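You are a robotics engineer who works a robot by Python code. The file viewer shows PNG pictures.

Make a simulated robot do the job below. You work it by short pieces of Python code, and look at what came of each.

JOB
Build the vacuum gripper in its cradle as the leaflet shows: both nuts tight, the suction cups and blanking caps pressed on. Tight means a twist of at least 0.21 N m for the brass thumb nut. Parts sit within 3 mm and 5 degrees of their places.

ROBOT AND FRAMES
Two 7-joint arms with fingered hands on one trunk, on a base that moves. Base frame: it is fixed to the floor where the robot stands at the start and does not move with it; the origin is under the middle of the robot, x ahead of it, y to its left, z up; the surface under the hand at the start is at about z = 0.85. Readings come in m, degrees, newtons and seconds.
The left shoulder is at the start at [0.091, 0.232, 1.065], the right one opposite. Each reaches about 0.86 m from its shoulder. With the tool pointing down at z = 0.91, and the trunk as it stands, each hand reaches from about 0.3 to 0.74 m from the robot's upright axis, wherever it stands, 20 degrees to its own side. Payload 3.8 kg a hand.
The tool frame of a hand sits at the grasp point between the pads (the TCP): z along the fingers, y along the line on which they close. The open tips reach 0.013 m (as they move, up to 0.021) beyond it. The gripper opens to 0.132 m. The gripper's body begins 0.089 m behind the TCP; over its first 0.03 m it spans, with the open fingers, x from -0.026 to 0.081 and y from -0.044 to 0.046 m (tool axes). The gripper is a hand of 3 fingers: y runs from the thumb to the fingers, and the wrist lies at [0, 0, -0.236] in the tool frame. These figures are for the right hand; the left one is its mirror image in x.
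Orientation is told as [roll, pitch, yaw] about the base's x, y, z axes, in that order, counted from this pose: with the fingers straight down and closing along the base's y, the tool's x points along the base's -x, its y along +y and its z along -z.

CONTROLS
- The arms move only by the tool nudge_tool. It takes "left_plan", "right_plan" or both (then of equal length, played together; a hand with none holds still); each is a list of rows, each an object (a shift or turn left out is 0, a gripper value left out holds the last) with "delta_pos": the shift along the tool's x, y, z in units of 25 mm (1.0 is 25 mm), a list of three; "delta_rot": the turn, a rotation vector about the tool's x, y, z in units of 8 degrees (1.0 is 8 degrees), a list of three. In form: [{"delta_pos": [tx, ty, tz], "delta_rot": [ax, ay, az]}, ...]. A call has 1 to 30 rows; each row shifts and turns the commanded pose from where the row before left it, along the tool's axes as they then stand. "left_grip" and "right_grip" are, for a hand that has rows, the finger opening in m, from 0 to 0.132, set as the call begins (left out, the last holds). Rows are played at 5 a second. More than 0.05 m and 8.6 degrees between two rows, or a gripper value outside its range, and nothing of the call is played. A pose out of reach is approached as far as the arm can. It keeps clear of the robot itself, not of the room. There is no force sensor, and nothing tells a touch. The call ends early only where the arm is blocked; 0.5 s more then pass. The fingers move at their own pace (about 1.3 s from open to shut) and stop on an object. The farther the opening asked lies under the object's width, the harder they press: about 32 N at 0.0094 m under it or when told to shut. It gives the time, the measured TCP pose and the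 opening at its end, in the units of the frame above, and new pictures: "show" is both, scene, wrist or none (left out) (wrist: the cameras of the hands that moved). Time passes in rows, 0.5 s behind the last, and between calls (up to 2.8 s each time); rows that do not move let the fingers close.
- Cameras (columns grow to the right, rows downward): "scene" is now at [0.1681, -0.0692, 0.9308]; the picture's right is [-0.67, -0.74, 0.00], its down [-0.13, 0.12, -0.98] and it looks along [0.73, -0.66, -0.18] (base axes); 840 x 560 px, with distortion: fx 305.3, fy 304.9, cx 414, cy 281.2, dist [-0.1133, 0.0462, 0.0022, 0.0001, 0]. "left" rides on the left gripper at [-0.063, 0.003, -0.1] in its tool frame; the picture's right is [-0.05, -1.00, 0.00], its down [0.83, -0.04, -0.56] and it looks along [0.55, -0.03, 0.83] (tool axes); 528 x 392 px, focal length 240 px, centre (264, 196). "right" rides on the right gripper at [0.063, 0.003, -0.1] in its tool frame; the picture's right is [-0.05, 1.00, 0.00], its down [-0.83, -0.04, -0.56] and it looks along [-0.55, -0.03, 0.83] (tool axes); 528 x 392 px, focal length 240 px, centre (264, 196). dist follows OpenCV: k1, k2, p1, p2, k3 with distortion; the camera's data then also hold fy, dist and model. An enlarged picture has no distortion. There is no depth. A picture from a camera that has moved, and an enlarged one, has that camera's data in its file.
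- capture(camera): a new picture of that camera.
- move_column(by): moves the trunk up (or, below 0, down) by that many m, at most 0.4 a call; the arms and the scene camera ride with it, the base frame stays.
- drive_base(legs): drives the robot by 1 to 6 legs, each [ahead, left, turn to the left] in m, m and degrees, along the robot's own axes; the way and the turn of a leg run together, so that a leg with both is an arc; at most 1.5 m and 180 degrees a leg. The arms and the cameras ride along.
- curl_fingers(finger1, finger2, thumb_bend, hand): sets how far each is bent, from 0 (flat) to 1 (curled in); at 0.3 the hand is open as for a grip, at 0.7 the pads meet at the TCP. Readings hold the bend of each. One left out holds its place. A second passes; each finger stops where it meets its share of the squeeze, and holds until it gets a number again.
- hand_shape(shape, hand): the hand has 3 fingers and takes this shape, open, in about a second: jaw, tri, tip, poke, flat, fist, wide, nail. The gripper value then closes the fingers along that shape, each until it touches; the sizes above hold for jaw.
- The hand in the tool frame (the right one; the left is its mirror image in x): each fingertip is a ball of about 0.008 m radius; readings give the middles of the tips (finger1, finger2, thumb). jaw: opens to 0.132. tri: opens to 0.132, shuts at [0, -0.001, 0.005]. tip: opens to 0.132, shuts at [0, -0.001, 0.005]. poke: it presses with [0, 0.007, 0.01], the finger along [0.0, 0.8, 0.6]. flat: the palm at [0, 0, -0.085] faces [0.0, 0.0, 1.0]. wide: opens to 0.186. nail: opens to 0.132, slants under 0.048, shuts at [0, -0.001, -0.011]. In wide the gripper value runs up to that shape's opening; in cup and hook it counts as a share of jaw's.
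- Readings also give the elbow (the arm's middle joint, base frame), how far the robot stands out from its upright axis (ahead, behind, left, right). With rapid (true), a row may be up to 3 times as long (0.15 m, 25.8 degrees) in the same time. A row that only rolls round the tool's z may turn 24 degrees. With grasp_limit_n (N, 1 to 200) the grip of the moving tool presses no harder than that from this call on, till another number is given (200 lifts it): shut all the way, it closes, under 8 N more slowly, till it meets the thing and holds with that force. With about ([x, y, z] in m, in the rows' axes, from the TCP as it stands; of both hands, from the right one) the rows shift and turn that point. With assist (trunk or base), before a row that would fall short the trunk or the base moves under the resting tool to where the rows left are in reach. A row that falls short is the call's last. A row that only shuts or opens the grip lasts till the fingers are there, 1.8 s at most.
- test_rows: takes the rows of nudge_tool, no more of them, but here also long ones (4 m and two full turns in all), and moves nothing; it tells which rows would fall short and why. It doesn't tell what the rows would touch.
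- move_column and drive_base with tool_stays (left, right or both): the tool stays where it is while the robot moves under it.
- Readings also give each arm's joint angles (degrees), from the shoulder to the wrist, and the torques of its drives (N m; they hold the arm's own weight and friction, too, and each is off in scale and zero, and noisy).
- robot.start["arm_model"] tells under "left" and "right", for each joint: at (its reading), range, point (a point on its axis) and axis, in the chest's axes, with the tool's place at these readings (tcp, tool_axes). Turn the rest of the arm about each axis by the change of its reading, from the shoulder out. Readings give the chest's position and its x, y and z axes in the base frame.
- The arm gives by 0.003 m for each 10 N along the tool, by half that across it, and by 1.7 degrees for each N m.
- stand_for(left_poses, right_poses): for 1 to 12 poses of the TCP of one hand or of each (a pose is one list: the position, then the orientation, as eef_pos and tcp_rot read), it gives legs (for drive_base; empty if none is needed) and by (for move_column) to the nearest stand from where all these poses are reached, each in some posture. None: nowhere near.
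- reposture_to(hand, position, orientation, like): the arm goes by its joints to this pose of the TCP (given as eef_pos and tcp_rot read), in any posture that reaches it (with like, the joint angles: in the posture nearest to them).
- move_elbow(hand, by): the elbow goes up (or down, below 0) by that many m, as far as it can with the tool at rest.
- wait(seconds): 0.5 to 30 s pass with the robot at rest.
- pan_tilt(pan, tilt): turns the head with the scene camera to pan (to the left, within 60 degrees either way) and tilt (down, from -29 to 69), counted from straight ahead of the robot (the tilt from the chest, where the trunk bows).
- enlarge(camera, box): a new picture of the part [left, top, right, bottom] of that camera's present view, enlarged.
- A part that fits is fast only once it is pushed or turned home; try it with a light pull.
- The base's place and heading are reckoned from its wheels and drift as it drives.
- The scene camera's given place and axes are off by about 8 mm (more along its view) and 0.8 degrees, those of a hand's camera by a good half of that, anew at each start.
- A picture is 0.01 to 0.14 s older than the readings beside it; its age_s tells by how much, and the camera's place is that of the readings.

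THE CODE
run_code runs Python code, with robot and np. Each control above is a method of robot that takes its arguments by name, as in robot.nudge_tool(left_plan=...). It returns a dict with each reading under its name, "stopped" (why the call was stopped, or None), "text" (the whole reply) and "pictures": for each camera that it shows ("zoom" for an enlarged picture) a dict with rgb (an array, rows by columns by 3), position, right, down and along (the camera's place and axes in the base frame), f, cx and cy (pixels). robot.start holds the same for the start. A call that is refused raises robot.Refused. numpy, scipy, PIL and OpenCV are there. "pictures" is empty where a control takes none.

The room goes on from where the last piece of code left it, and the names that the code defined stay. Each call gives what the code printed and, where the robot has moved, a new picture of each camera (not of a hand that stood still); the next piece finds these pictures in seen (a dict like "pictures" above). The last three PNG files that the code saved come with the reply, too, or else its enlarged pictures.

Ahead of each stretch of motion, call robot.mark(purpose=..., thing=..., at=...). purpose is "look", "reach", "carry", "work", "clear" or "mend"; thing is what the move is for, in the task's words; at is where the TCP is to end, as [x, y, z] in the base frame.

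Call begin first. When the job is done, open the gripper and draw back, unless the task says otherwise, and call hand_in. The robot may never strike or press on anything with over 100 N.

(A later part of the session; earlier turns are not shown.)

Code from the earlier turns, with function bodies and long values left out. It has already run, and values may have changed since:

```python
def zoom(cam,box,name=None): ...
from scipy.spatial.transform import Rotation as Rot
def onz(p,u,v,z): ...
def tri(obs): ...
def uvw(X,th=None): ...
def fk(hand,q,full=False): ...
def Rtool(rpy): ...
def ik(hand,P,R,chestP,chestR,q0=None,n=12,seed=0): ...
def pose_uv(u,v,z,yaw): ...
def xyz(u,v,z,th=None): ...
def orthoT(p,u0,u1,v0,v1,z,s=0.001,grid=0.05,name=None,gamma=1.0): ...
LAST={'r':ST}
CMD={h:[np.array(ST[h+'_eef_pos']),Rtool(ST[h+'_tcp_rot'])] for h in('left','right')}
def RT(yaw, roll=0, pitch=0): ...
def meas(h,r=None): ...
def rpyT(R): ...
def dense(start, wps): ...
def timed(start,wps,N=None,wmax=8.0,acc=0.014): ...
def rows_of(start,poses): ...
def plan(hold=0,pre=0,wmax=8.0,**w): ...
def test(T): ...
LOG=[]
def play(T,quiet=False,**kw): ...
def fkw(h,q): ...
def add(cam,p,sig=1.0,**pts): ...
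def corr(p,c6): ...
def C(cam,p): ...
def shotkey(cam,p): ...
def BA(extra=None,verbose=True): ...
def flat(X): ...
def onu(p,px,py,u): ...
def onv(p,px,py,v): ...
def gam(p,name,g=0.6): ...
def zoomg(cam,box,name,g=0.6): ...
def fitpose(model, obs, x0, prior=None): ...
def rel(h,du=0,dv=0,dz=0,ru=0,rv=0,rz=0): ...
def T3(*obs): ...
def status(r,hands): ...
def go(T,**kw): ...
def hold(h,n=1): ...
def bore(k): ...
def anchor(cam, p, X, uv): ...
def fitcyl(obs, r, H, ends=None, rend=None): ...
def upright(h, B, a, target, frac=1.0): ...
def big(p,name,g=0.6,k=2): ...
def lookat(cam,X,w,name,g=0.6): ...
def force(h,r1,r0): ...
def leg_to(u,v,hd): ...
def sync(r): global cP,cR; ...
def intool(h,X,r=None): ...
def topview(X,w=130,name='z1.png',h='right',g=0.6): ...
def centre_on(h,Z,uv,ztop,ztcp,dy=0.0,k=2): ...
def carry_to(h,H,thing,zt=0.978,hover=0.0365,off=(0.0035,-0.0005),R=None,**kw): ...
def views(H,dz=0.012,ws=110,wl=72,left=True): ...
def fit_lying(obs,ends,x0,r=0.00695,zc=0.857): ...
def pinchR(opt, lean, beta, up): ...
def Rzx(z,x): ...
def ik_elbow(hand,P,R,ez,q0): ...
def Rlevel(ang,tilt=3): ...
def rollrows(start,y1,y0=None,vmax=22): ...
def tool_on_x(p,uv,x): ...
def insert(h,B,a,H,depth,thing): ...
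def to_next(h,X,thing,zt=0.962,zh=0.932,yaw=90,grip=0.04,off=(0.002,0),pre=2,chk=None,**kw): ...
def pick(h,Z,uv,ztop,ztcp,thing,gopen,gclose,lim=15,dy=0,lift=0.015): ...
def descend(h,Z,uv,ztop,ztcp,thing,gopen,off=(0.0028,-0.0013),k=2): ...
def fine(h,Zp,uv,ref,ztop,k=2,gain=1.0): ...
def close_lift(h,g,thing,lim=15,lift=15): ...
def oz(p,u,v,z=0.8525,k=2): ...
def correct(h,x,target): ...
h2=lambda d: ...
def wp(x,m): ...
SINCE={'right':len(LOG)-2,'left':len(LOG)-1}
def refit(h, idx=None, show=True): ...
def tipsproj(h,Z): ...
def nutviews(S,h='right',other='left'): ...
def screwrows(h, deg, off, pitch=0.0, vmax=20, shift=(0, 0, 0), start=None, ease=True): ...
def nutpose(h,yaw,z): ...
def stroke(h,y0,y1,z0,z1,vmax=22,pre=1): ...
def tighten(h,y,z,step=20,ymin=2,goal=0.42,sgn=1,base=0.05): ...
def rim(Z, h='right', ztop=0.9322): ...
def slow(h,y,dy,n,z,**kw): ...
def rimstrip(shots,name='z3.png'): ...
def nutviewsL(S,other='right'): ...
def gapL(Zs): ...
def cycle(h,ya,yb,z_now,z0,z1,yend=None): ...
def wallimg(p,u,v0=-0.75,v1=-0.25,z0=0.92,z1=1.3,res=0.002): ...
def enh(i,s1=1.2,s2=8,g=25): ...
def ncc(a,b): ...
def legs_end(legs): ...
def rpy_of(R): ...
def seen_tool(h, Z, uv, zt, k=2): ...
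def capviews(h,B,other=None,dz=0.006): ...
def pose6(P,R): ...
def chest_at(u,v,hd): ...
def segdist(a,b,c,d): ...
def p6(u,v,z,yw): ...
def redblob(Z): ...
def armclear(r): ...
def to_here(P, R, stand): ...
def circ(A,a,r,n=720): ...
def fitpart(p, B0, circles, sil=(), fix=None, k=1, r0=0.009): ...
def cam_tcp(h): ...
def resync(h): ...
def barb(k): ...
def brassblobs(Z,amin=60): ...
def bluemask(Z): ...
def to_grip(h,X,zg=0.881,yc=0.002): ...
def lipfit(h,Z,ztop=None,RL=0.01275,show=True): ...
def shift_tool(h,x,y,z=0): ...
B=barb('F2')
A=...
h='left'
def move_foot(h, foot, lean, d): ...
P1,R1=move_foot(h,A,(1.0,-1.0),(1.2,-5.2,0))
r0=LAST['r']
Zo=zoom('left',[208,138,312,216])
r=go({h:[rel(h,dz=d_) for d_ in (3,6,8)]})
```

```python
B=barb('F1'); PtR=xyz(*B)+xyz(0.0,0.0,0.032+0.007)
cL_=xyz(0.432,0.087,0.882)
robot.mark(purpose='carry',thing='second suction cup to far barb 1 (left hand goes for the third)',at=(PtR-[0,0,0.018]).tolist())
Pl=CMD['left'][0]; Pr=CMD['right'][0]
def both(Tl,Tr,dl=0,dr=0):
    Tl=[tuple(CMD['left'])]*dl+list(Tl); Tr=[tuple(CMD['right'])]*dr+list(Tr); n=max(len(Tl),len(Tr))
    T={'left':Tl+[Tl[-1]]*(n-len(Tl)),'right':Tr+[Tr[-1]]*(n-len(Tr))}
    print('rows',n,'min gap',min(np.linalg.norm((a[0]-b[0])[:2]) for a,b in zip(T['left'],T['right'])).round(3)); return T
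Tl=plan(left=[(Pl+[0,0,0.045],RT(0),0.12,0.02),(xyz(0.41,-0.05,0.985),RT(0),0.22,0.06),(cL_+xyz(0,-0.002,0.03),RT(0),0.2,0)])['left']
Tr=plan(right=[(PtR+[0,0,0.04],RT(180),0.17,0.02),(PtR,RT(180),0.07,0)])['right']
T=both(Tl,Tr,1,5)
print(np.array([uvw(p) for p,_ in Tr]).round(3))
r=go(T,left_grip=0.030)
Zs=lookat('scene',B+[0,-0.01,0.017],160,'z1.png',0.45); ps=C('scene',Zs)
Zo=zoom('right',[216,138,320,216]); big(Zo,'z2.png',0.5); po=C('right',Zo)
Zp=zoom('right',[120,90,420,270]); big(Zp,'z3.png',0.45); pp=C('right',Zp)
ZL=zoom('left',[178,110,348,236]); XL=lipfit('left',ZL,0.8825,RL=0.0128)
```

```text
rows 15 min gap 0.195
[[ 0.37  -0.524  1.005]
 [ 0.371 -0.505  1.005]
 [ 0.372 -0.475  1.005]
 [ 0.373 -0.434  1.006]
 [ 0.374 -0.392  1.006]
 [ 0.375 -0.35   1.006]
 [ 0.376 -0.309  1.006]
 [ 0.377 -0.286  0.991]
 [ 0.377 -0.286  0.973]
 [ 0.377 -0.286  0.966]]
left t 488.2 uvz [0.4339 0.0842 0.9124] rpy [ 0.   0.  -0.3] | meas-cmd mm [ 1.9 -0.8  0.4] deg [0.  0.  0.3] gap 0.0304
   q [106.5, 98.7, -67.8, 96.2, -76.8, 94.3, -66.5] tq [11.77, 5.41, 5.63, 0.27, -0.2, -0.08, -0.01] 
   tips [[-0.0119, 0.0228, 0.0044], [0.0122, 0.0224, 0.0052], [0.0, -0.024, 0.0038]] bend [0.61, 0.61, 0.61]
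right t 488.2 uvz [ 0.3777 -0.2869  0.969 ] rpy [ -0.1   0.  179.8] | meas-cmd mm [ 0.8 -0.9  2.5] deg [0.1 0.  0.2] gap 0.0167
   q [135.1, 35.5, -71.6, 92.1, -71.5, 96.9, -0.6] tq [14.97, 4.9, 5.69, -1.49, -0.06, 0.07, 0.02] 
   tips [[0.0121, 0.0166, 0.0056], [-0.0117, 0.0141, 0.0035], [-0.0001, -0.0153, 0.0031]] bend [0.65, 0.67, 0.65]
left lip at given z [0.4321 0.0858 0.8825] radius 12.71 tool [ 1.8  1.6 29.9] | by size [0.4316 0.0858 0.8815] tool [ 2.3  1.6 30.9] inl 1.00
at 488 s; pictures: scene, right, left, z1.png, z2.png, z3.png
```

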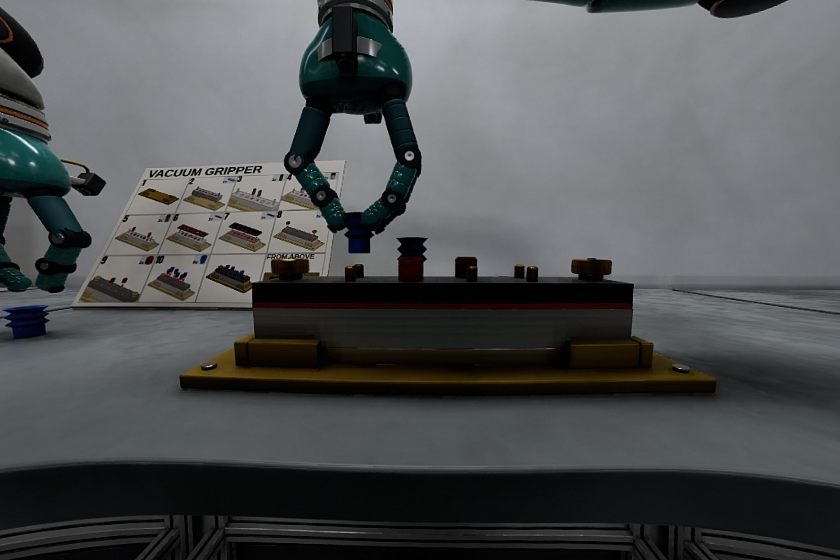

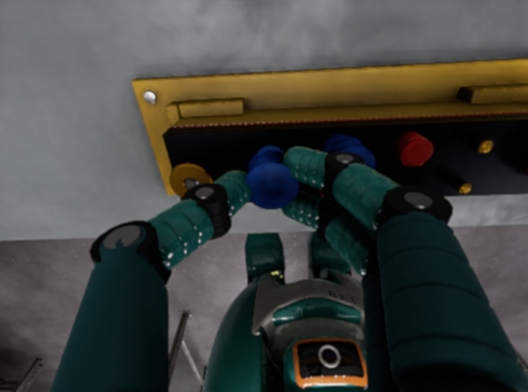

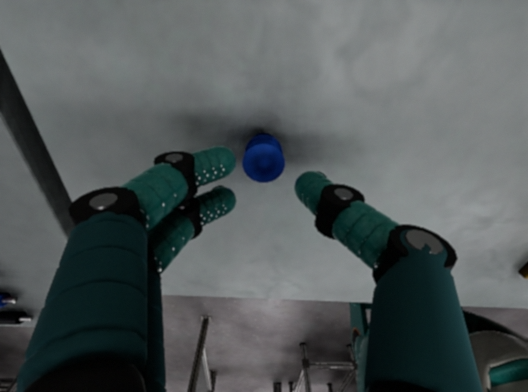

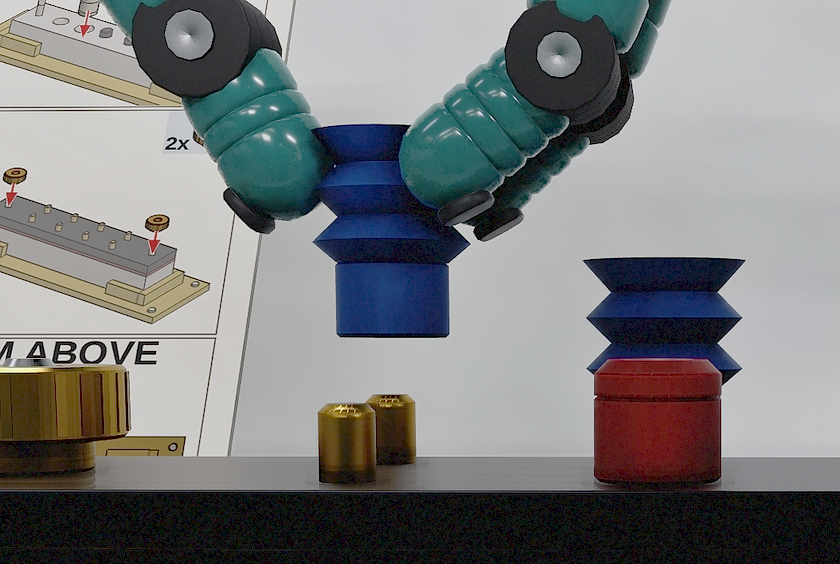

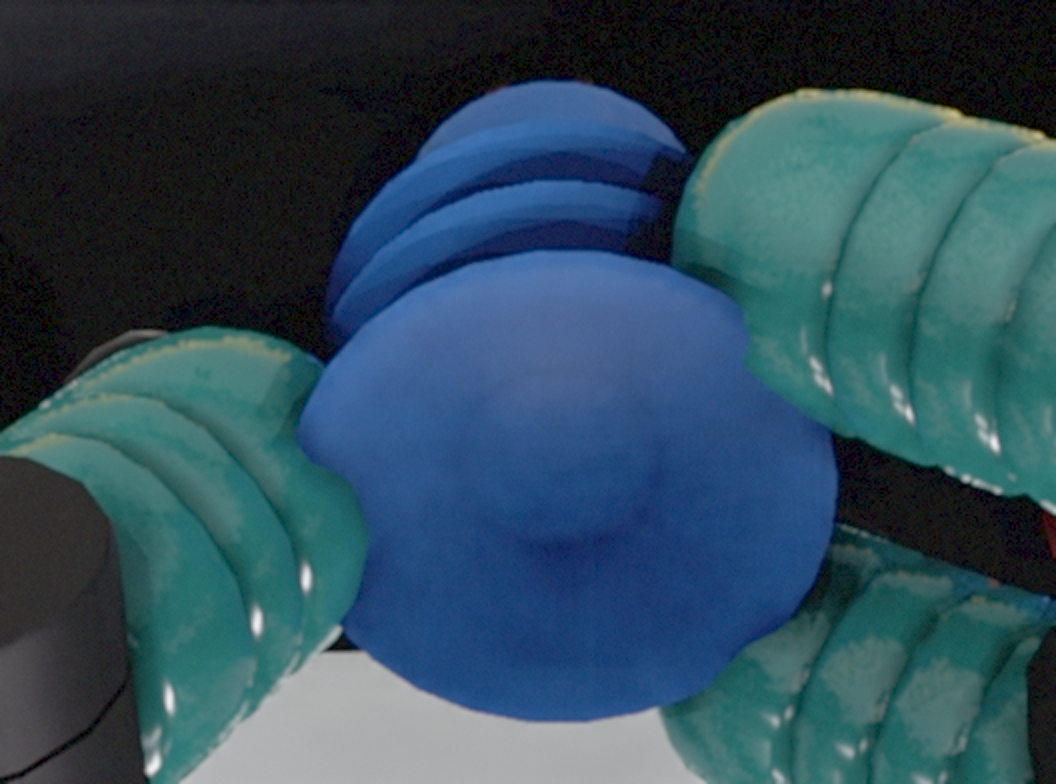

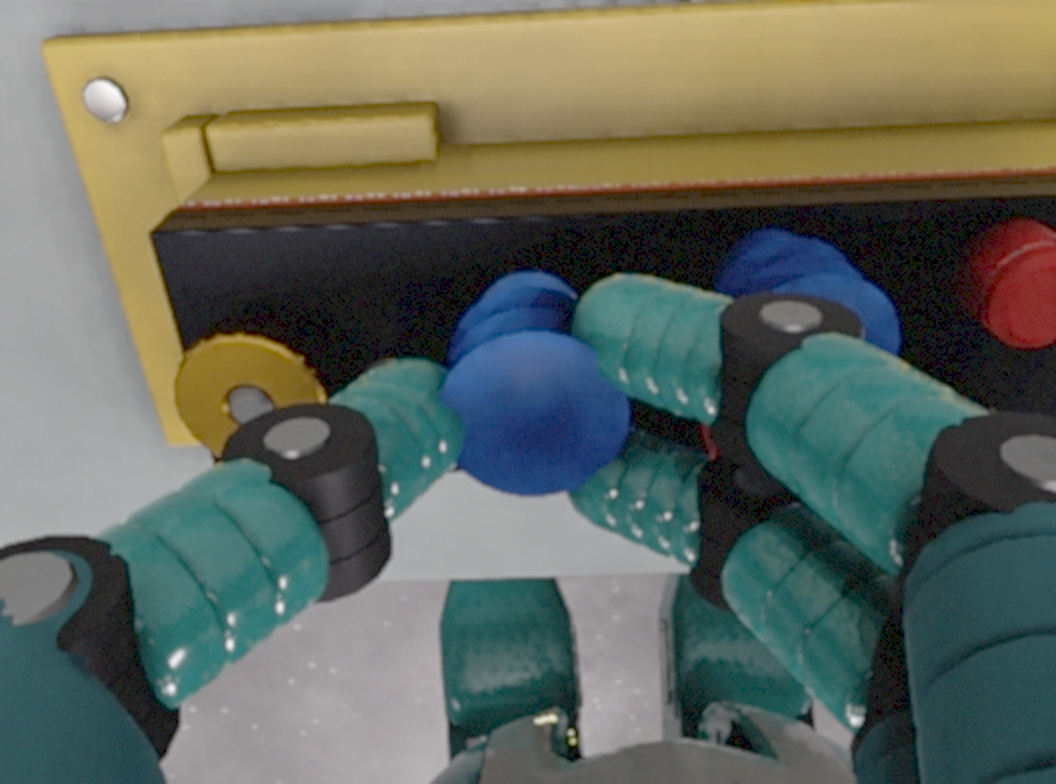

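```python
h='right'; P,R=meas(h); B0=uvw(P+R@[0,0.001,0.032])
A,a=fitpart(po,B0,[(0.033,0.013,[(570,250),(570,720),(836,480),(400,296),(320,385),(400,672),(800,600),(700,281)]),(0.0232,0.0125,[(560,179),(440,208),(360,277),(640,189)]),(0.0152,0.0125,[(560,120),(440,148),(345,240),(660,142)]),(0.0003,0.009,[(550,80),(480,98),(430,138),(620,97),(680,143)])],k=2)
E=[uvw(onz(pp,x/2,y/2,0.9167)) for x,y in((200,232),(500,220),(900,203))]; print(np.array(E))
pf=C('right',seen['right']); XF4=uvw(onz(pf,486,148,0.9275)); XN4=uvw(onz(pf,465,189,0.9275)); Xn=uvw(onz(pp,250/2,402/2,0.9325)); print(XF4,XN4,Xn)
for (x,y) in ((500,86),(583,81)): print(uvw(onz(po,x/2,y/2,0.9265)))
```

```text
foot [ 0.3786 -0.288   0.934 ] lean u,v [ 1.5 -0.5] res [ 0.5 -0.4  1.6  3.7  0.8 -2.1  1.4 -0.2 -1.6 -1.  -2.5 -0.3 -2.2 -0.2  2.8 -2.9  1.4  0.7  0.9 -1.   2.1  0.3 -0.1 -1. ]
[[ 0.3915 -0.2287  0.9167]
 [ 0.3909 -0.2835  0.9167]
 [ 0.3903 -0.3544  0.9167]]
[ 0.3771 -0.4186  0.9275] [ 0.3479 -0.4177  0.9275] [ 0.3646 -0.2361  0.9325]
[ 0.3844 -0.2852  0.9265]
[ 0.3845 -0.2902  0.9265]
at 488 s; pictures: none, as the robot has not moved
```

```python
P1,R1=move_foot('right',A,(0.7,0),(-1.6,0.3,0))
robot.mark(purpose='work',thing='press second suction cup onto far barb 1',at=(P1-[0,0,0.02]).tolist())
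r0=LAST['r']
Tr=plan(right=[(P1-[0,0,0.004],R1,0.03,0.001),(P1-[0,0,0.0155],R1,0.018,0)])['right']
Tl=plan(left=to_grip('left',XL[0],zg=0.8815,yc=0.0015))['left']
r=go(both(Tl,Tr),left_grip=0.035); print(force('right',r,r0))
Zs=lookat('scene',B+[0,-0.01,0.017],160,'z1.png',0.45); Zo=zoom('right',[216,138,320,216]); big(Zo,'z2.png',0.5)
ZL=zoom('left',[178,110,348,256]); big(ZL,'z3.png',0.6); XL=lipfit('left',ZL,0.8825,RL=0.0128)
```

```text
rows 3 min gap 0.375
left t 489.3 uvz [0.4309 0.0872 0.881 ] rpy [ 0.   0.  -0.3] | meas-cmd mm [ 0.8  2.1 -0.1] deg [0.  0.  0.3] gap 0.0358
   q [102.8, 99.2, -68.9, 98.2, -77.7, 89.5, -66.2] tq [11.29, 5.73, 5.13, 0.23, -0.22, -0.16, -0.13] 
   tips [[-0.0117, 0.0261, 0.005], [0.0121, 0.026, 0.0053], [0.0, -0.0275, 0.0036]] bend [0.59, 0.59, 0.59]
right t 489.3 uvz [ 0.3743 -0.2845  0.9533] rpy [ -0.2   0.5 179.7] | meas-cmd mm [-0.6  1.2  2.3] deg [ 0.2 -0.2  0.3] gap 0.0159
   q [133.9, 35.4, -72.3, 94.1, -73.1, 95.4, 0.7] tq [15.58, 3.17, 5.8, -1.8, 0.1, -0.24, 0.04] 
   tips [[0.0115, 0.0147, 0.005], [-0.0123, 0.0128, 0.0035], [0.0001, -0.0147, 0.0035]] bend [0.66, 0.67, 0.66]
[-0.6  1.6 -0.2]
left lip at given z [0.4321 0.0857 0.8825] radius 12.64 tool [-1.2 -1.5 -1.5] | by size [0.4313 0.0857 0.8812] tool [-0.4 -1.5 -0.2] inl 1.00
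at 489 s; pictures: scene, right, left, z1.png, z2.png, z3.png
```

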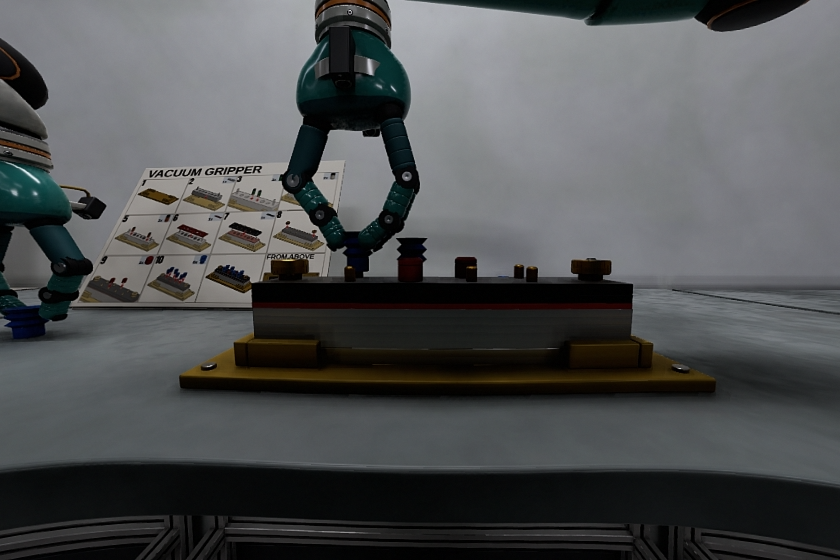

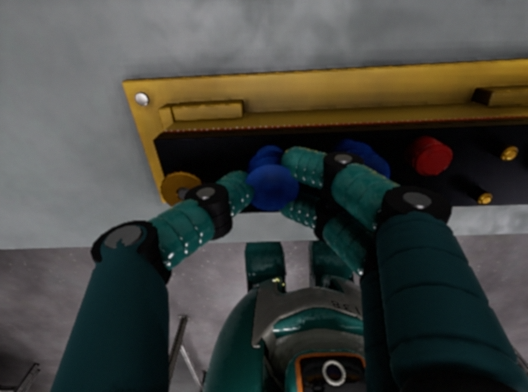

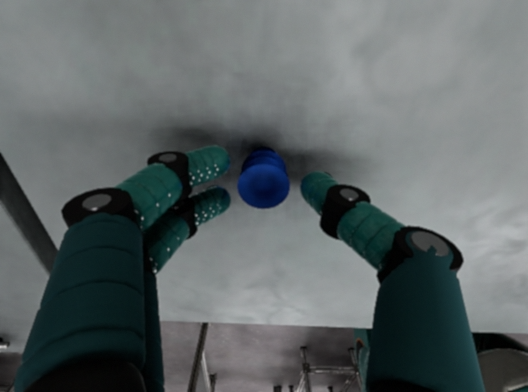

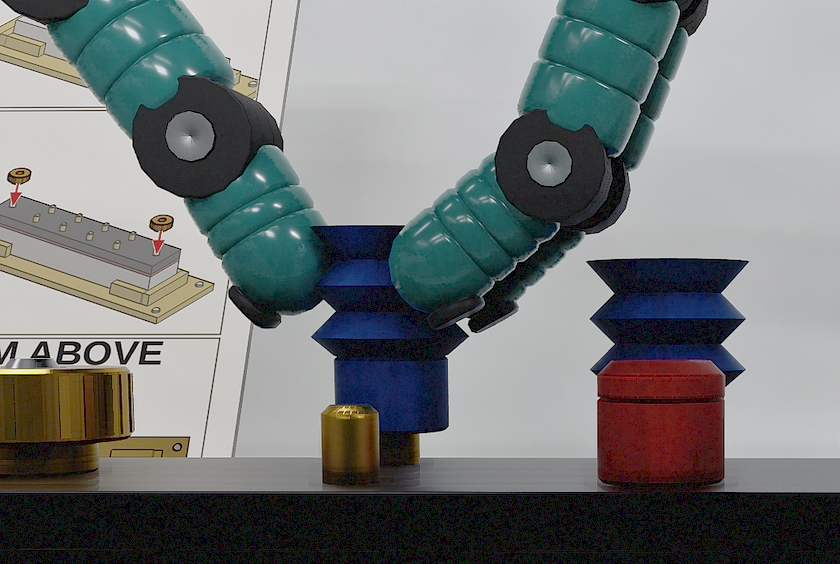

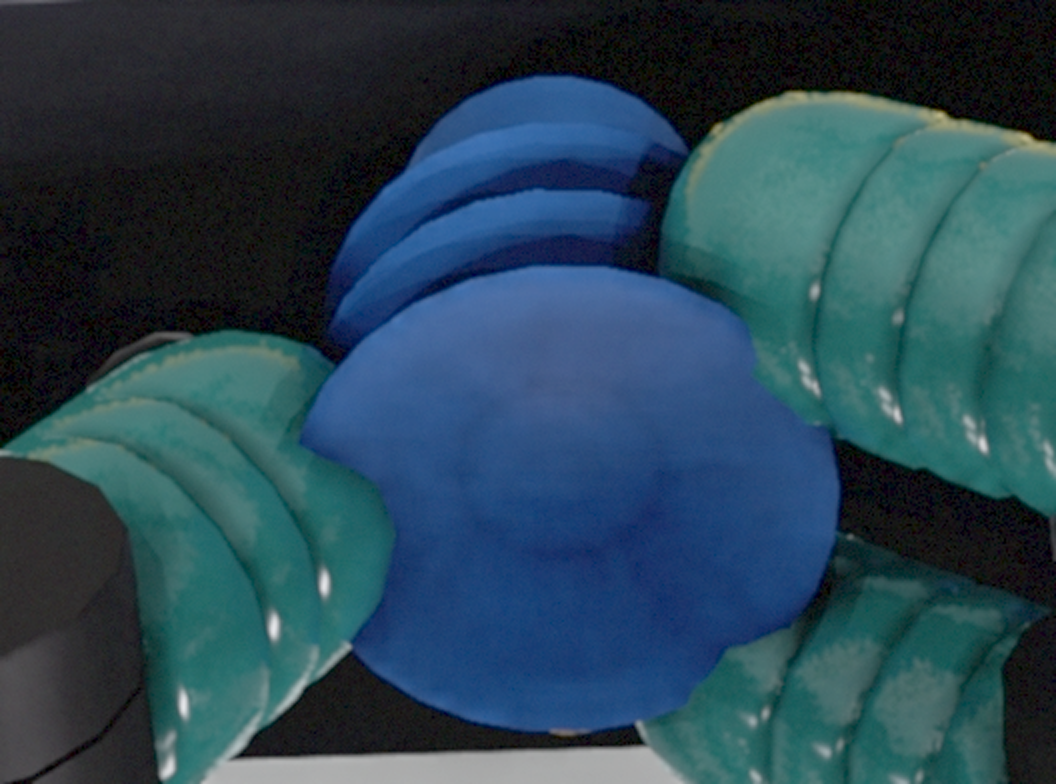

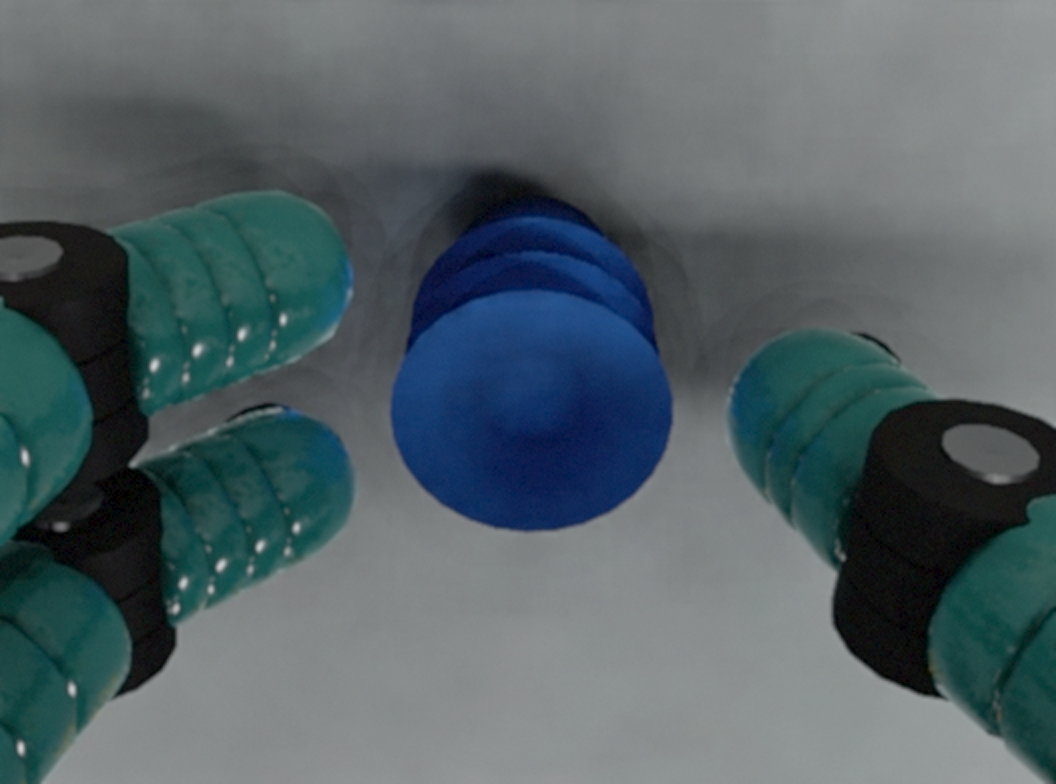

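```python
Tr=[rel('right',0.7,-0.3,-d_) for d_ in (2.5,5,7,9,10.5,10.5)]
Tl=[shift_tool('left',-0.8,-2.3,0)]*6
r=go(both(Tl,Tr),left_grip=0.014,right_grip=0.014,grasp_limit_n=10); print(force('right',r,r0))
Zs=lookat('scene',B+[0,-0.01,0.017],160,'z1.png',0.45); Zo=zoom('right',[216,138,320,216]); big(Zo,'z2.png',0.5)
ZL=zoom('left',[178,110,348,256]); big(ZL,'z3.png',0.6)
```

```text
rows 6 min gap 0.373
left t 490.9 uvz [0.4313 0.084  0.8824] rpy [ 0.   0.  -0.3] | meas-cmd mm [0.4 1.1 1.3] deg [0.  0.  0.3] gap 0.018
   q [102.9, 98.9, -68.8, 98.3, -77.8, 89.5, -65.8] tq [11.59, 5.93, 5.43, 0.25, -0.18, -0.08, -0.1] 
   tips [[-0.0116, 0.0169, 0.0048], [0.012, 0.0157, 0.0046], [0.0006, -0.0163, 0.0043]] bend [0.65, 0.65, 0.65]
right t 490.9 uvz [ 0.3772 -0.2859  0.9449] rpy [  0.1   0.8 179.8] | meas-cmd mm [1.7 0.1 4.4] deg [-0.1  0.1  0.2] gap 0.015
   q [133.3, 35.1, -72.9, 94.3, -74.1, 95.0, 0.6] tq [12.79, 2.54, 3.71, -0.97, 0.29, -0.06, 0.11] 
   tips [[0.0117, 0.0132, 0.0056], [-0.0123, 0.0142, 0.0041], [0.0001, -0.0147, 0.0035]] bend [0.66, 0.67, 0.66]
[-1.3  0.7 -6.7]
at 491 s; pictures: scene, right, left, z1.png, z2.png, z3.png
```

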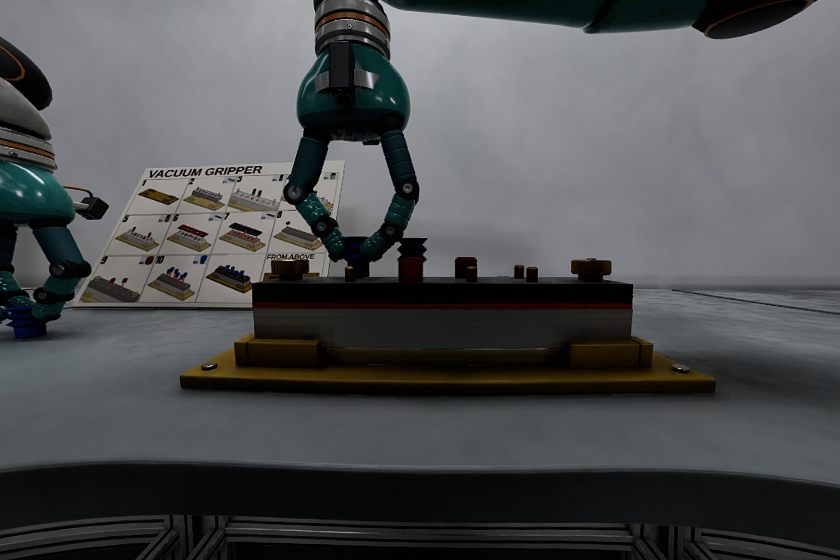

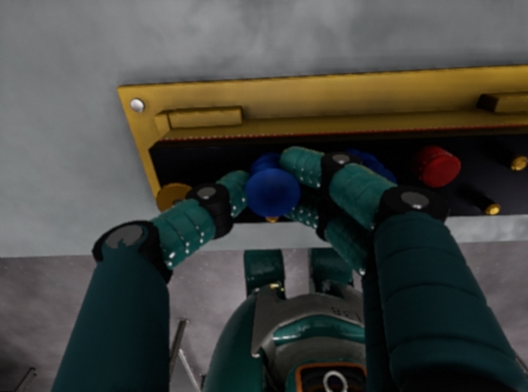

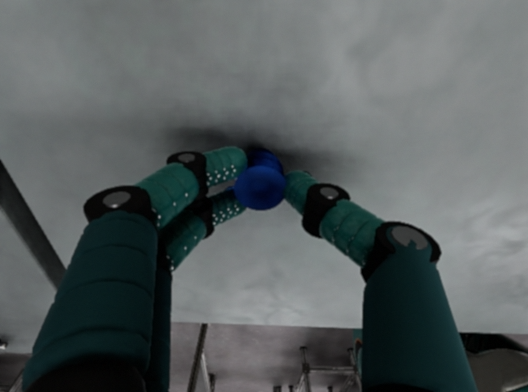

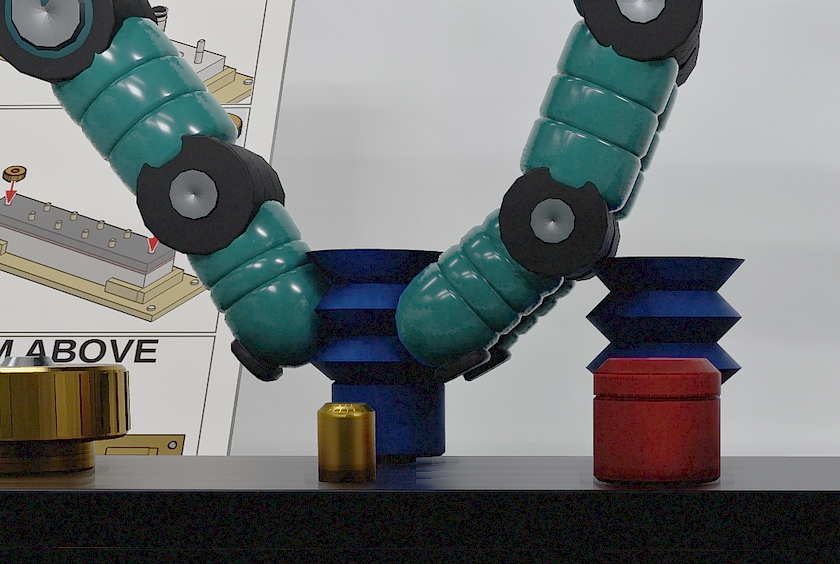

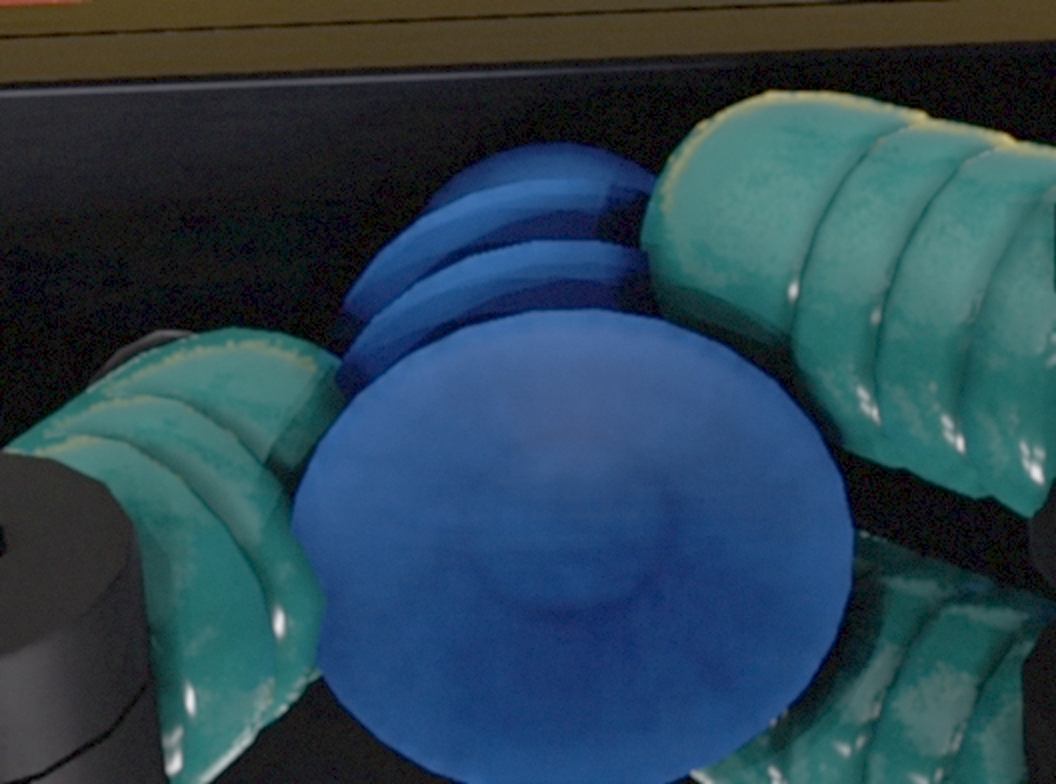

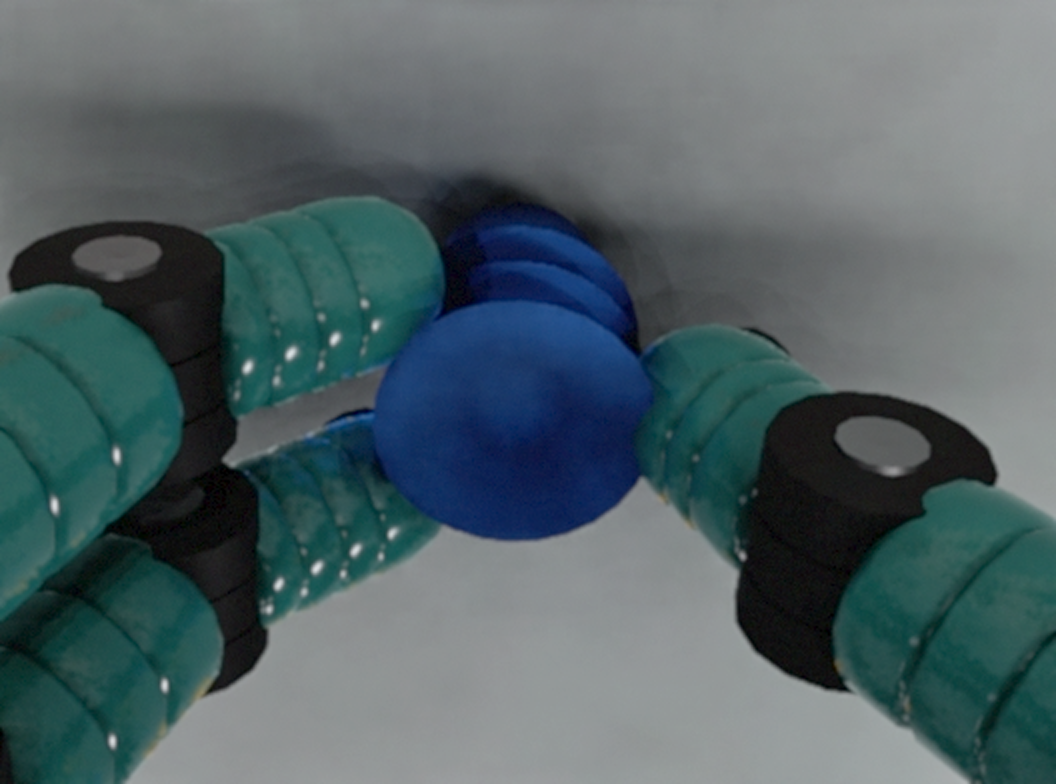

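```python
h='right'
r=go({h:[rel(h,-0.5,0,-d_) for d_ in (0,0,1,2,3,3)]},right_grip=0.006,grasp_limit_n=15); print(force('right',r,r0))
Zs=lookat('scene',B+[0,-0.01,0.017],160,'z1.png',0.45); Zo=zoom('right',[216,138,320,216]); big(Zo,'z2.png',0.5)
```

```text
right t 492.2 uvz [ 0.377  -0.2862  0.9444] rpy [  0.4   1.1 180. ] | meas-cmd mm [ 2.  -0.2  6.9] deg [-0.4  0.4  0. ] gap 0.0142
   q [133.4, 34.9, -73.1, 94.3, -74.2, 95.2, 0.7] tq [10.65, 1.54, 2.57, -0.36, 0.84, -0.41, 0.15] 
   tips [[0.0117, 0.0132, 0.0056], [-0.0123, 0.0142, 0.0041], [0.0001, -0.0147, 0.0035]] bend [0.66, 0.67, 0.66]
[ -3.2   1.9 -11.5]
at 492 s; pictures: scene, z1.png, z2.png
```

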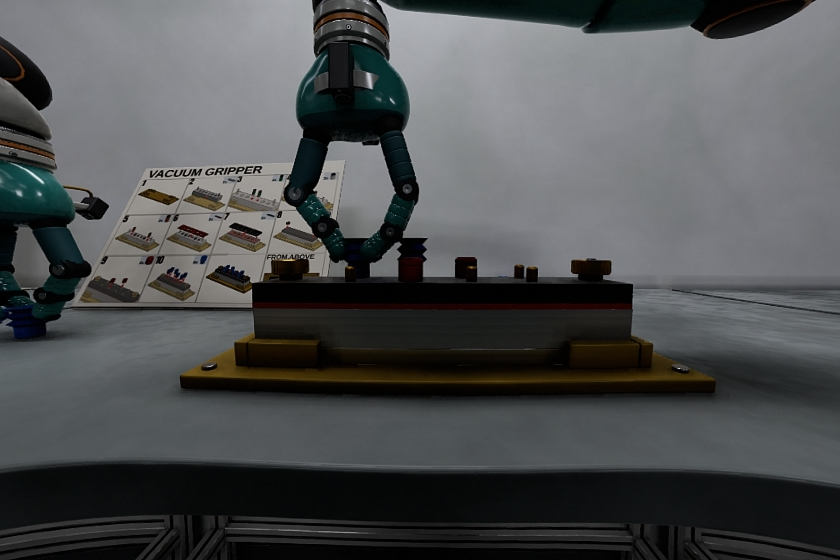

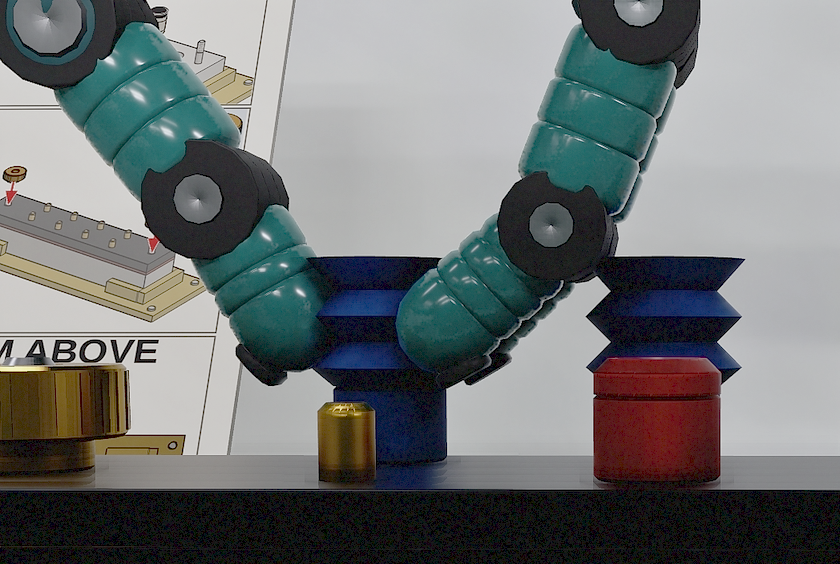

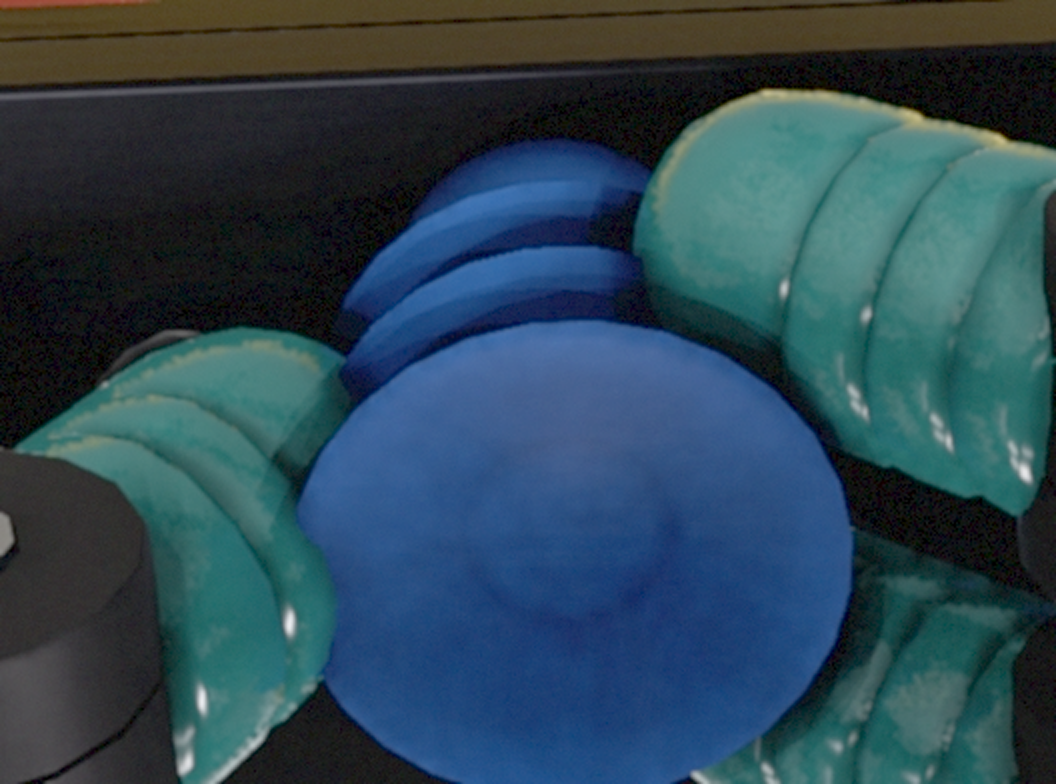

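```python
robot.mark(purpose='work',thing='light pull on the second suction cup',at=(CMD[h][0]+[0,0,0.008]).tolist())
r=go({h:[rel(h,dz=d_) for d_ in (3,6,8.5)]}); print(force(h,r,r0))
Zs=lookat('scene',B+[0,-0.01,0.017],160,'z1.png',0.45)
```

```text
right t 493.0 uvz [ 0.377  -0.2861  0.9448] rpy [  0.4   0.7 180. ] | meas-cmd mm [ 1.9 -0.1 -1.2] deg [-0.4 -0.   0. ] gap 0.014
   q [133.4, 35.0, -72.9, 94.3, -74.0, 95.3, 0.6] tq [16.87, 5.38, 7.92, -1.33, 0.72, 0.09, 0.16] 
   tips [[0.0117, 0.0132, 0.0056], [-0.0123, 0.0142, 0.0041], [0.0001, -0.0147, 0.0035]] bend [0.66, 0.67, 0.66]
[-3.2 -0.2  6.3]
at 493 s; pictures: scene, z1.png
```

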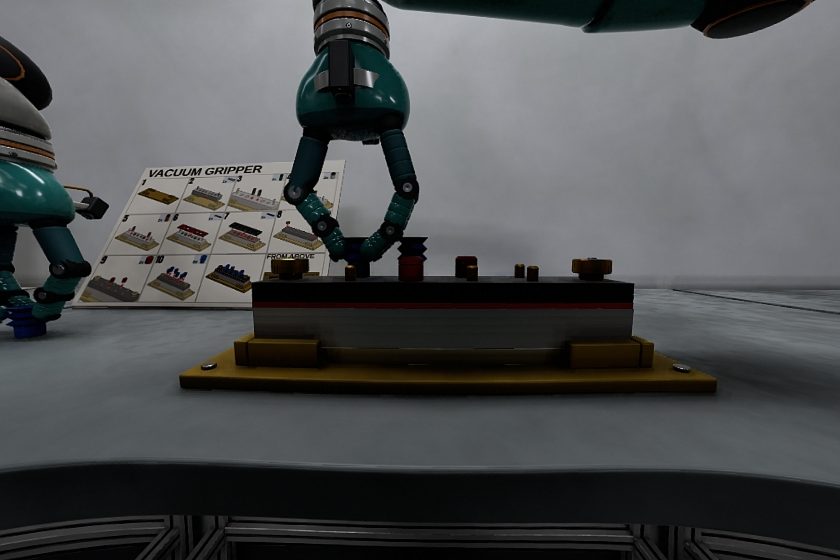

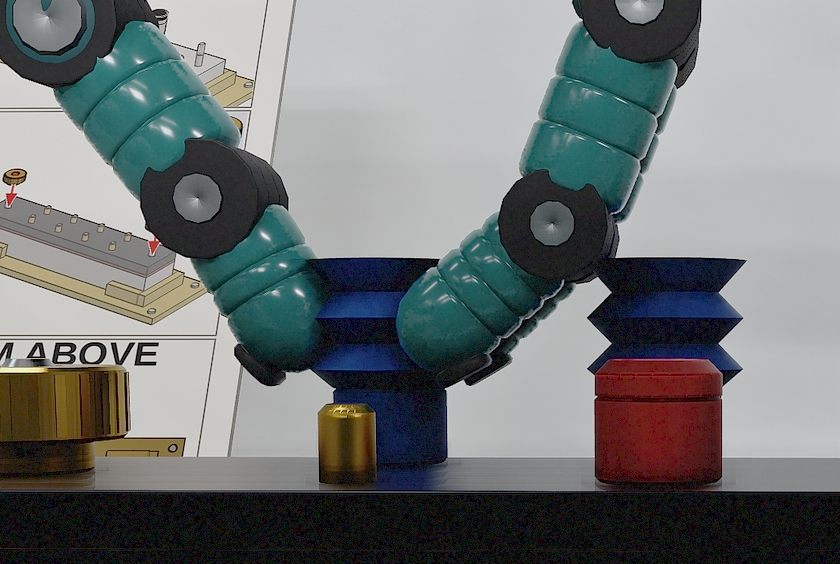

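```python
SINCE['left']=len(LOG)-5
B=barb('N1'); PtL=xyz(*B)+xyz(0.001,-0.003,0.032+0.008)
robot.mark(purpose='carry',thing='third suction cup to near barb 1',at=(PtL-[0,0,0.018]).tolist())
Pl=CMD['left'][0]; Pr,Rr=CMD['right']
pre=[rel('right',0,1.2,1.5),rel('right',0,1.5,4),rel('right',0,1.5,9)]
Tr=pre+timed(pre[-1],[(pre[-1][0]+[0,0,0.05],RT(180),0.025,0.02),(xyz(0.40,-0.53,1.02),RT(180),0.045,0)])
Tl=plan(left=[(Pl+[0,0,0.03],RT(0),0.02,0.015),(xyz(0.39,-0.06,1.0),RT(0),0.04,0.05),(PtL+[0,0,0.035],RT(0),0.04,0.02),(PtL,RT(0),0.012,0)])['left']
T=both(Tl,Tr,3,0)
print(np.array([np.r_[uvw(a[0]),uvw(b[0])] for a,b in zip(T['left'],T['right'])]).round(3))
```

```text
rows 19 min gap 0.247
[[ 0.431  0.083  0.881  0.375 -0.285  0.947]
 [ 0.431  0.083  0.881  0.375 -0.285  0.95 ]
 [ 0.431  0.083  0.881  0.375 -0.285  0.955]
 [ 0.431  0.083  0.887  0.375 -0.285  0.962]
 [ 0.431  0.081  0.906  0.375 -0.285  0.982]
 [ 0.424  0.059  0.926  0.376 -0.298  1.005]
 [ 0.415  0.028  0.945  0.381 -0.339  1.008]
 [ 0.406 -0.003  0.965  0.385 -0.383  1.011]
 [ 0.397 -0.035  0.983  0.39  -0.427  1.014]
 [ 0.389 -0.07   0.996  0.394 -0.47   1.016]
 [ 0.381 -0.106  1.     0.397 -0.503  1.018]
 [ 0.375 -0.144  1.001  0.399 -0.523  1.02 ]
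 [ 0.368 -0.181  1.001  0.4   -0.53   1.02 ]
 [ 0.361 -0.218  1.002  0.4   -0.53   1.02 ]
 [ 0.354 -0.255  1.002  0.4   -0.53   1.02 ]
 [ 0.349 -0.283  0.999  0.4   -0.53   1.02 ]
 [ 0.348 -0.289  0.985  0.4   -0.53   1.02 ]
 [ 0.348 -0.289  0.974  0.4   -0.53   1.02 ]
 [ 0.348 -0.289  0.968  0.4   -0.53   1.02 ]]
at 493 s; pictures: none, as the robot has not moved
```

```python
r=go(T,right_grip=0.025)
Zs=lookat('scene',B+[0,-0.01,0.017],180,'z1.png',0.45); ps=C('scene',Zs)
Zo=zoom('left',[208,130,320,213]); big(Zo,'z2.png',0.5); po=C('left',Zo)
Zp=zoom('left',[150,90,470,270]); big(Zp,'z3.png',0.45); pp=C('left',Zp)
```

```text
left t 497.2 uvz [ 0.3466 -0.2868  0.9664] rpy [ 0.   0.  -0.3] | meas-cmd mm [-1.3  2.2 -1.1] deg [0.  0.  0.3] gap 0.014
   q [129.4, 55.8, -67.2, 114.5, -68.6, 97.5, -0.6] tq [17.69, 3.32, 5.23, -0.1, -0.19, -0.14, -0.11] 
   tips [[-0.0116, 0.0138, 0.0058], [0.0124, 0.0145, 0.005], [-0.0001, -0.0159, 0.0039]] bend [0.66, 0.66, 0.66]
right t 497.2 uvz [ 0.4019 -0.5313  1.0222] rpy [ -0.1   0.3 179.8] | meas-cmd mm [ 1.9 -1.3  2.2] deg [0.1 0.3 0.2] gap 0.026
   q [131.3, 74.4, -68.1, 106.8, -65.1, 104.8, -22.5] tq [12.21, 2.11, 5.29, -2.11, -0.04, 0.1, 0.04] 
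   tips [[0.012, 0.0211, 0.0049], [-0.0121, 0.0197, 0.0051], [-0.0001, -0.0206, 0.0042]] bend [0.62, 0.63, 0.62]
at 497 s; pictures: scene, right, left, z1.png, z2.png, z3.png
```

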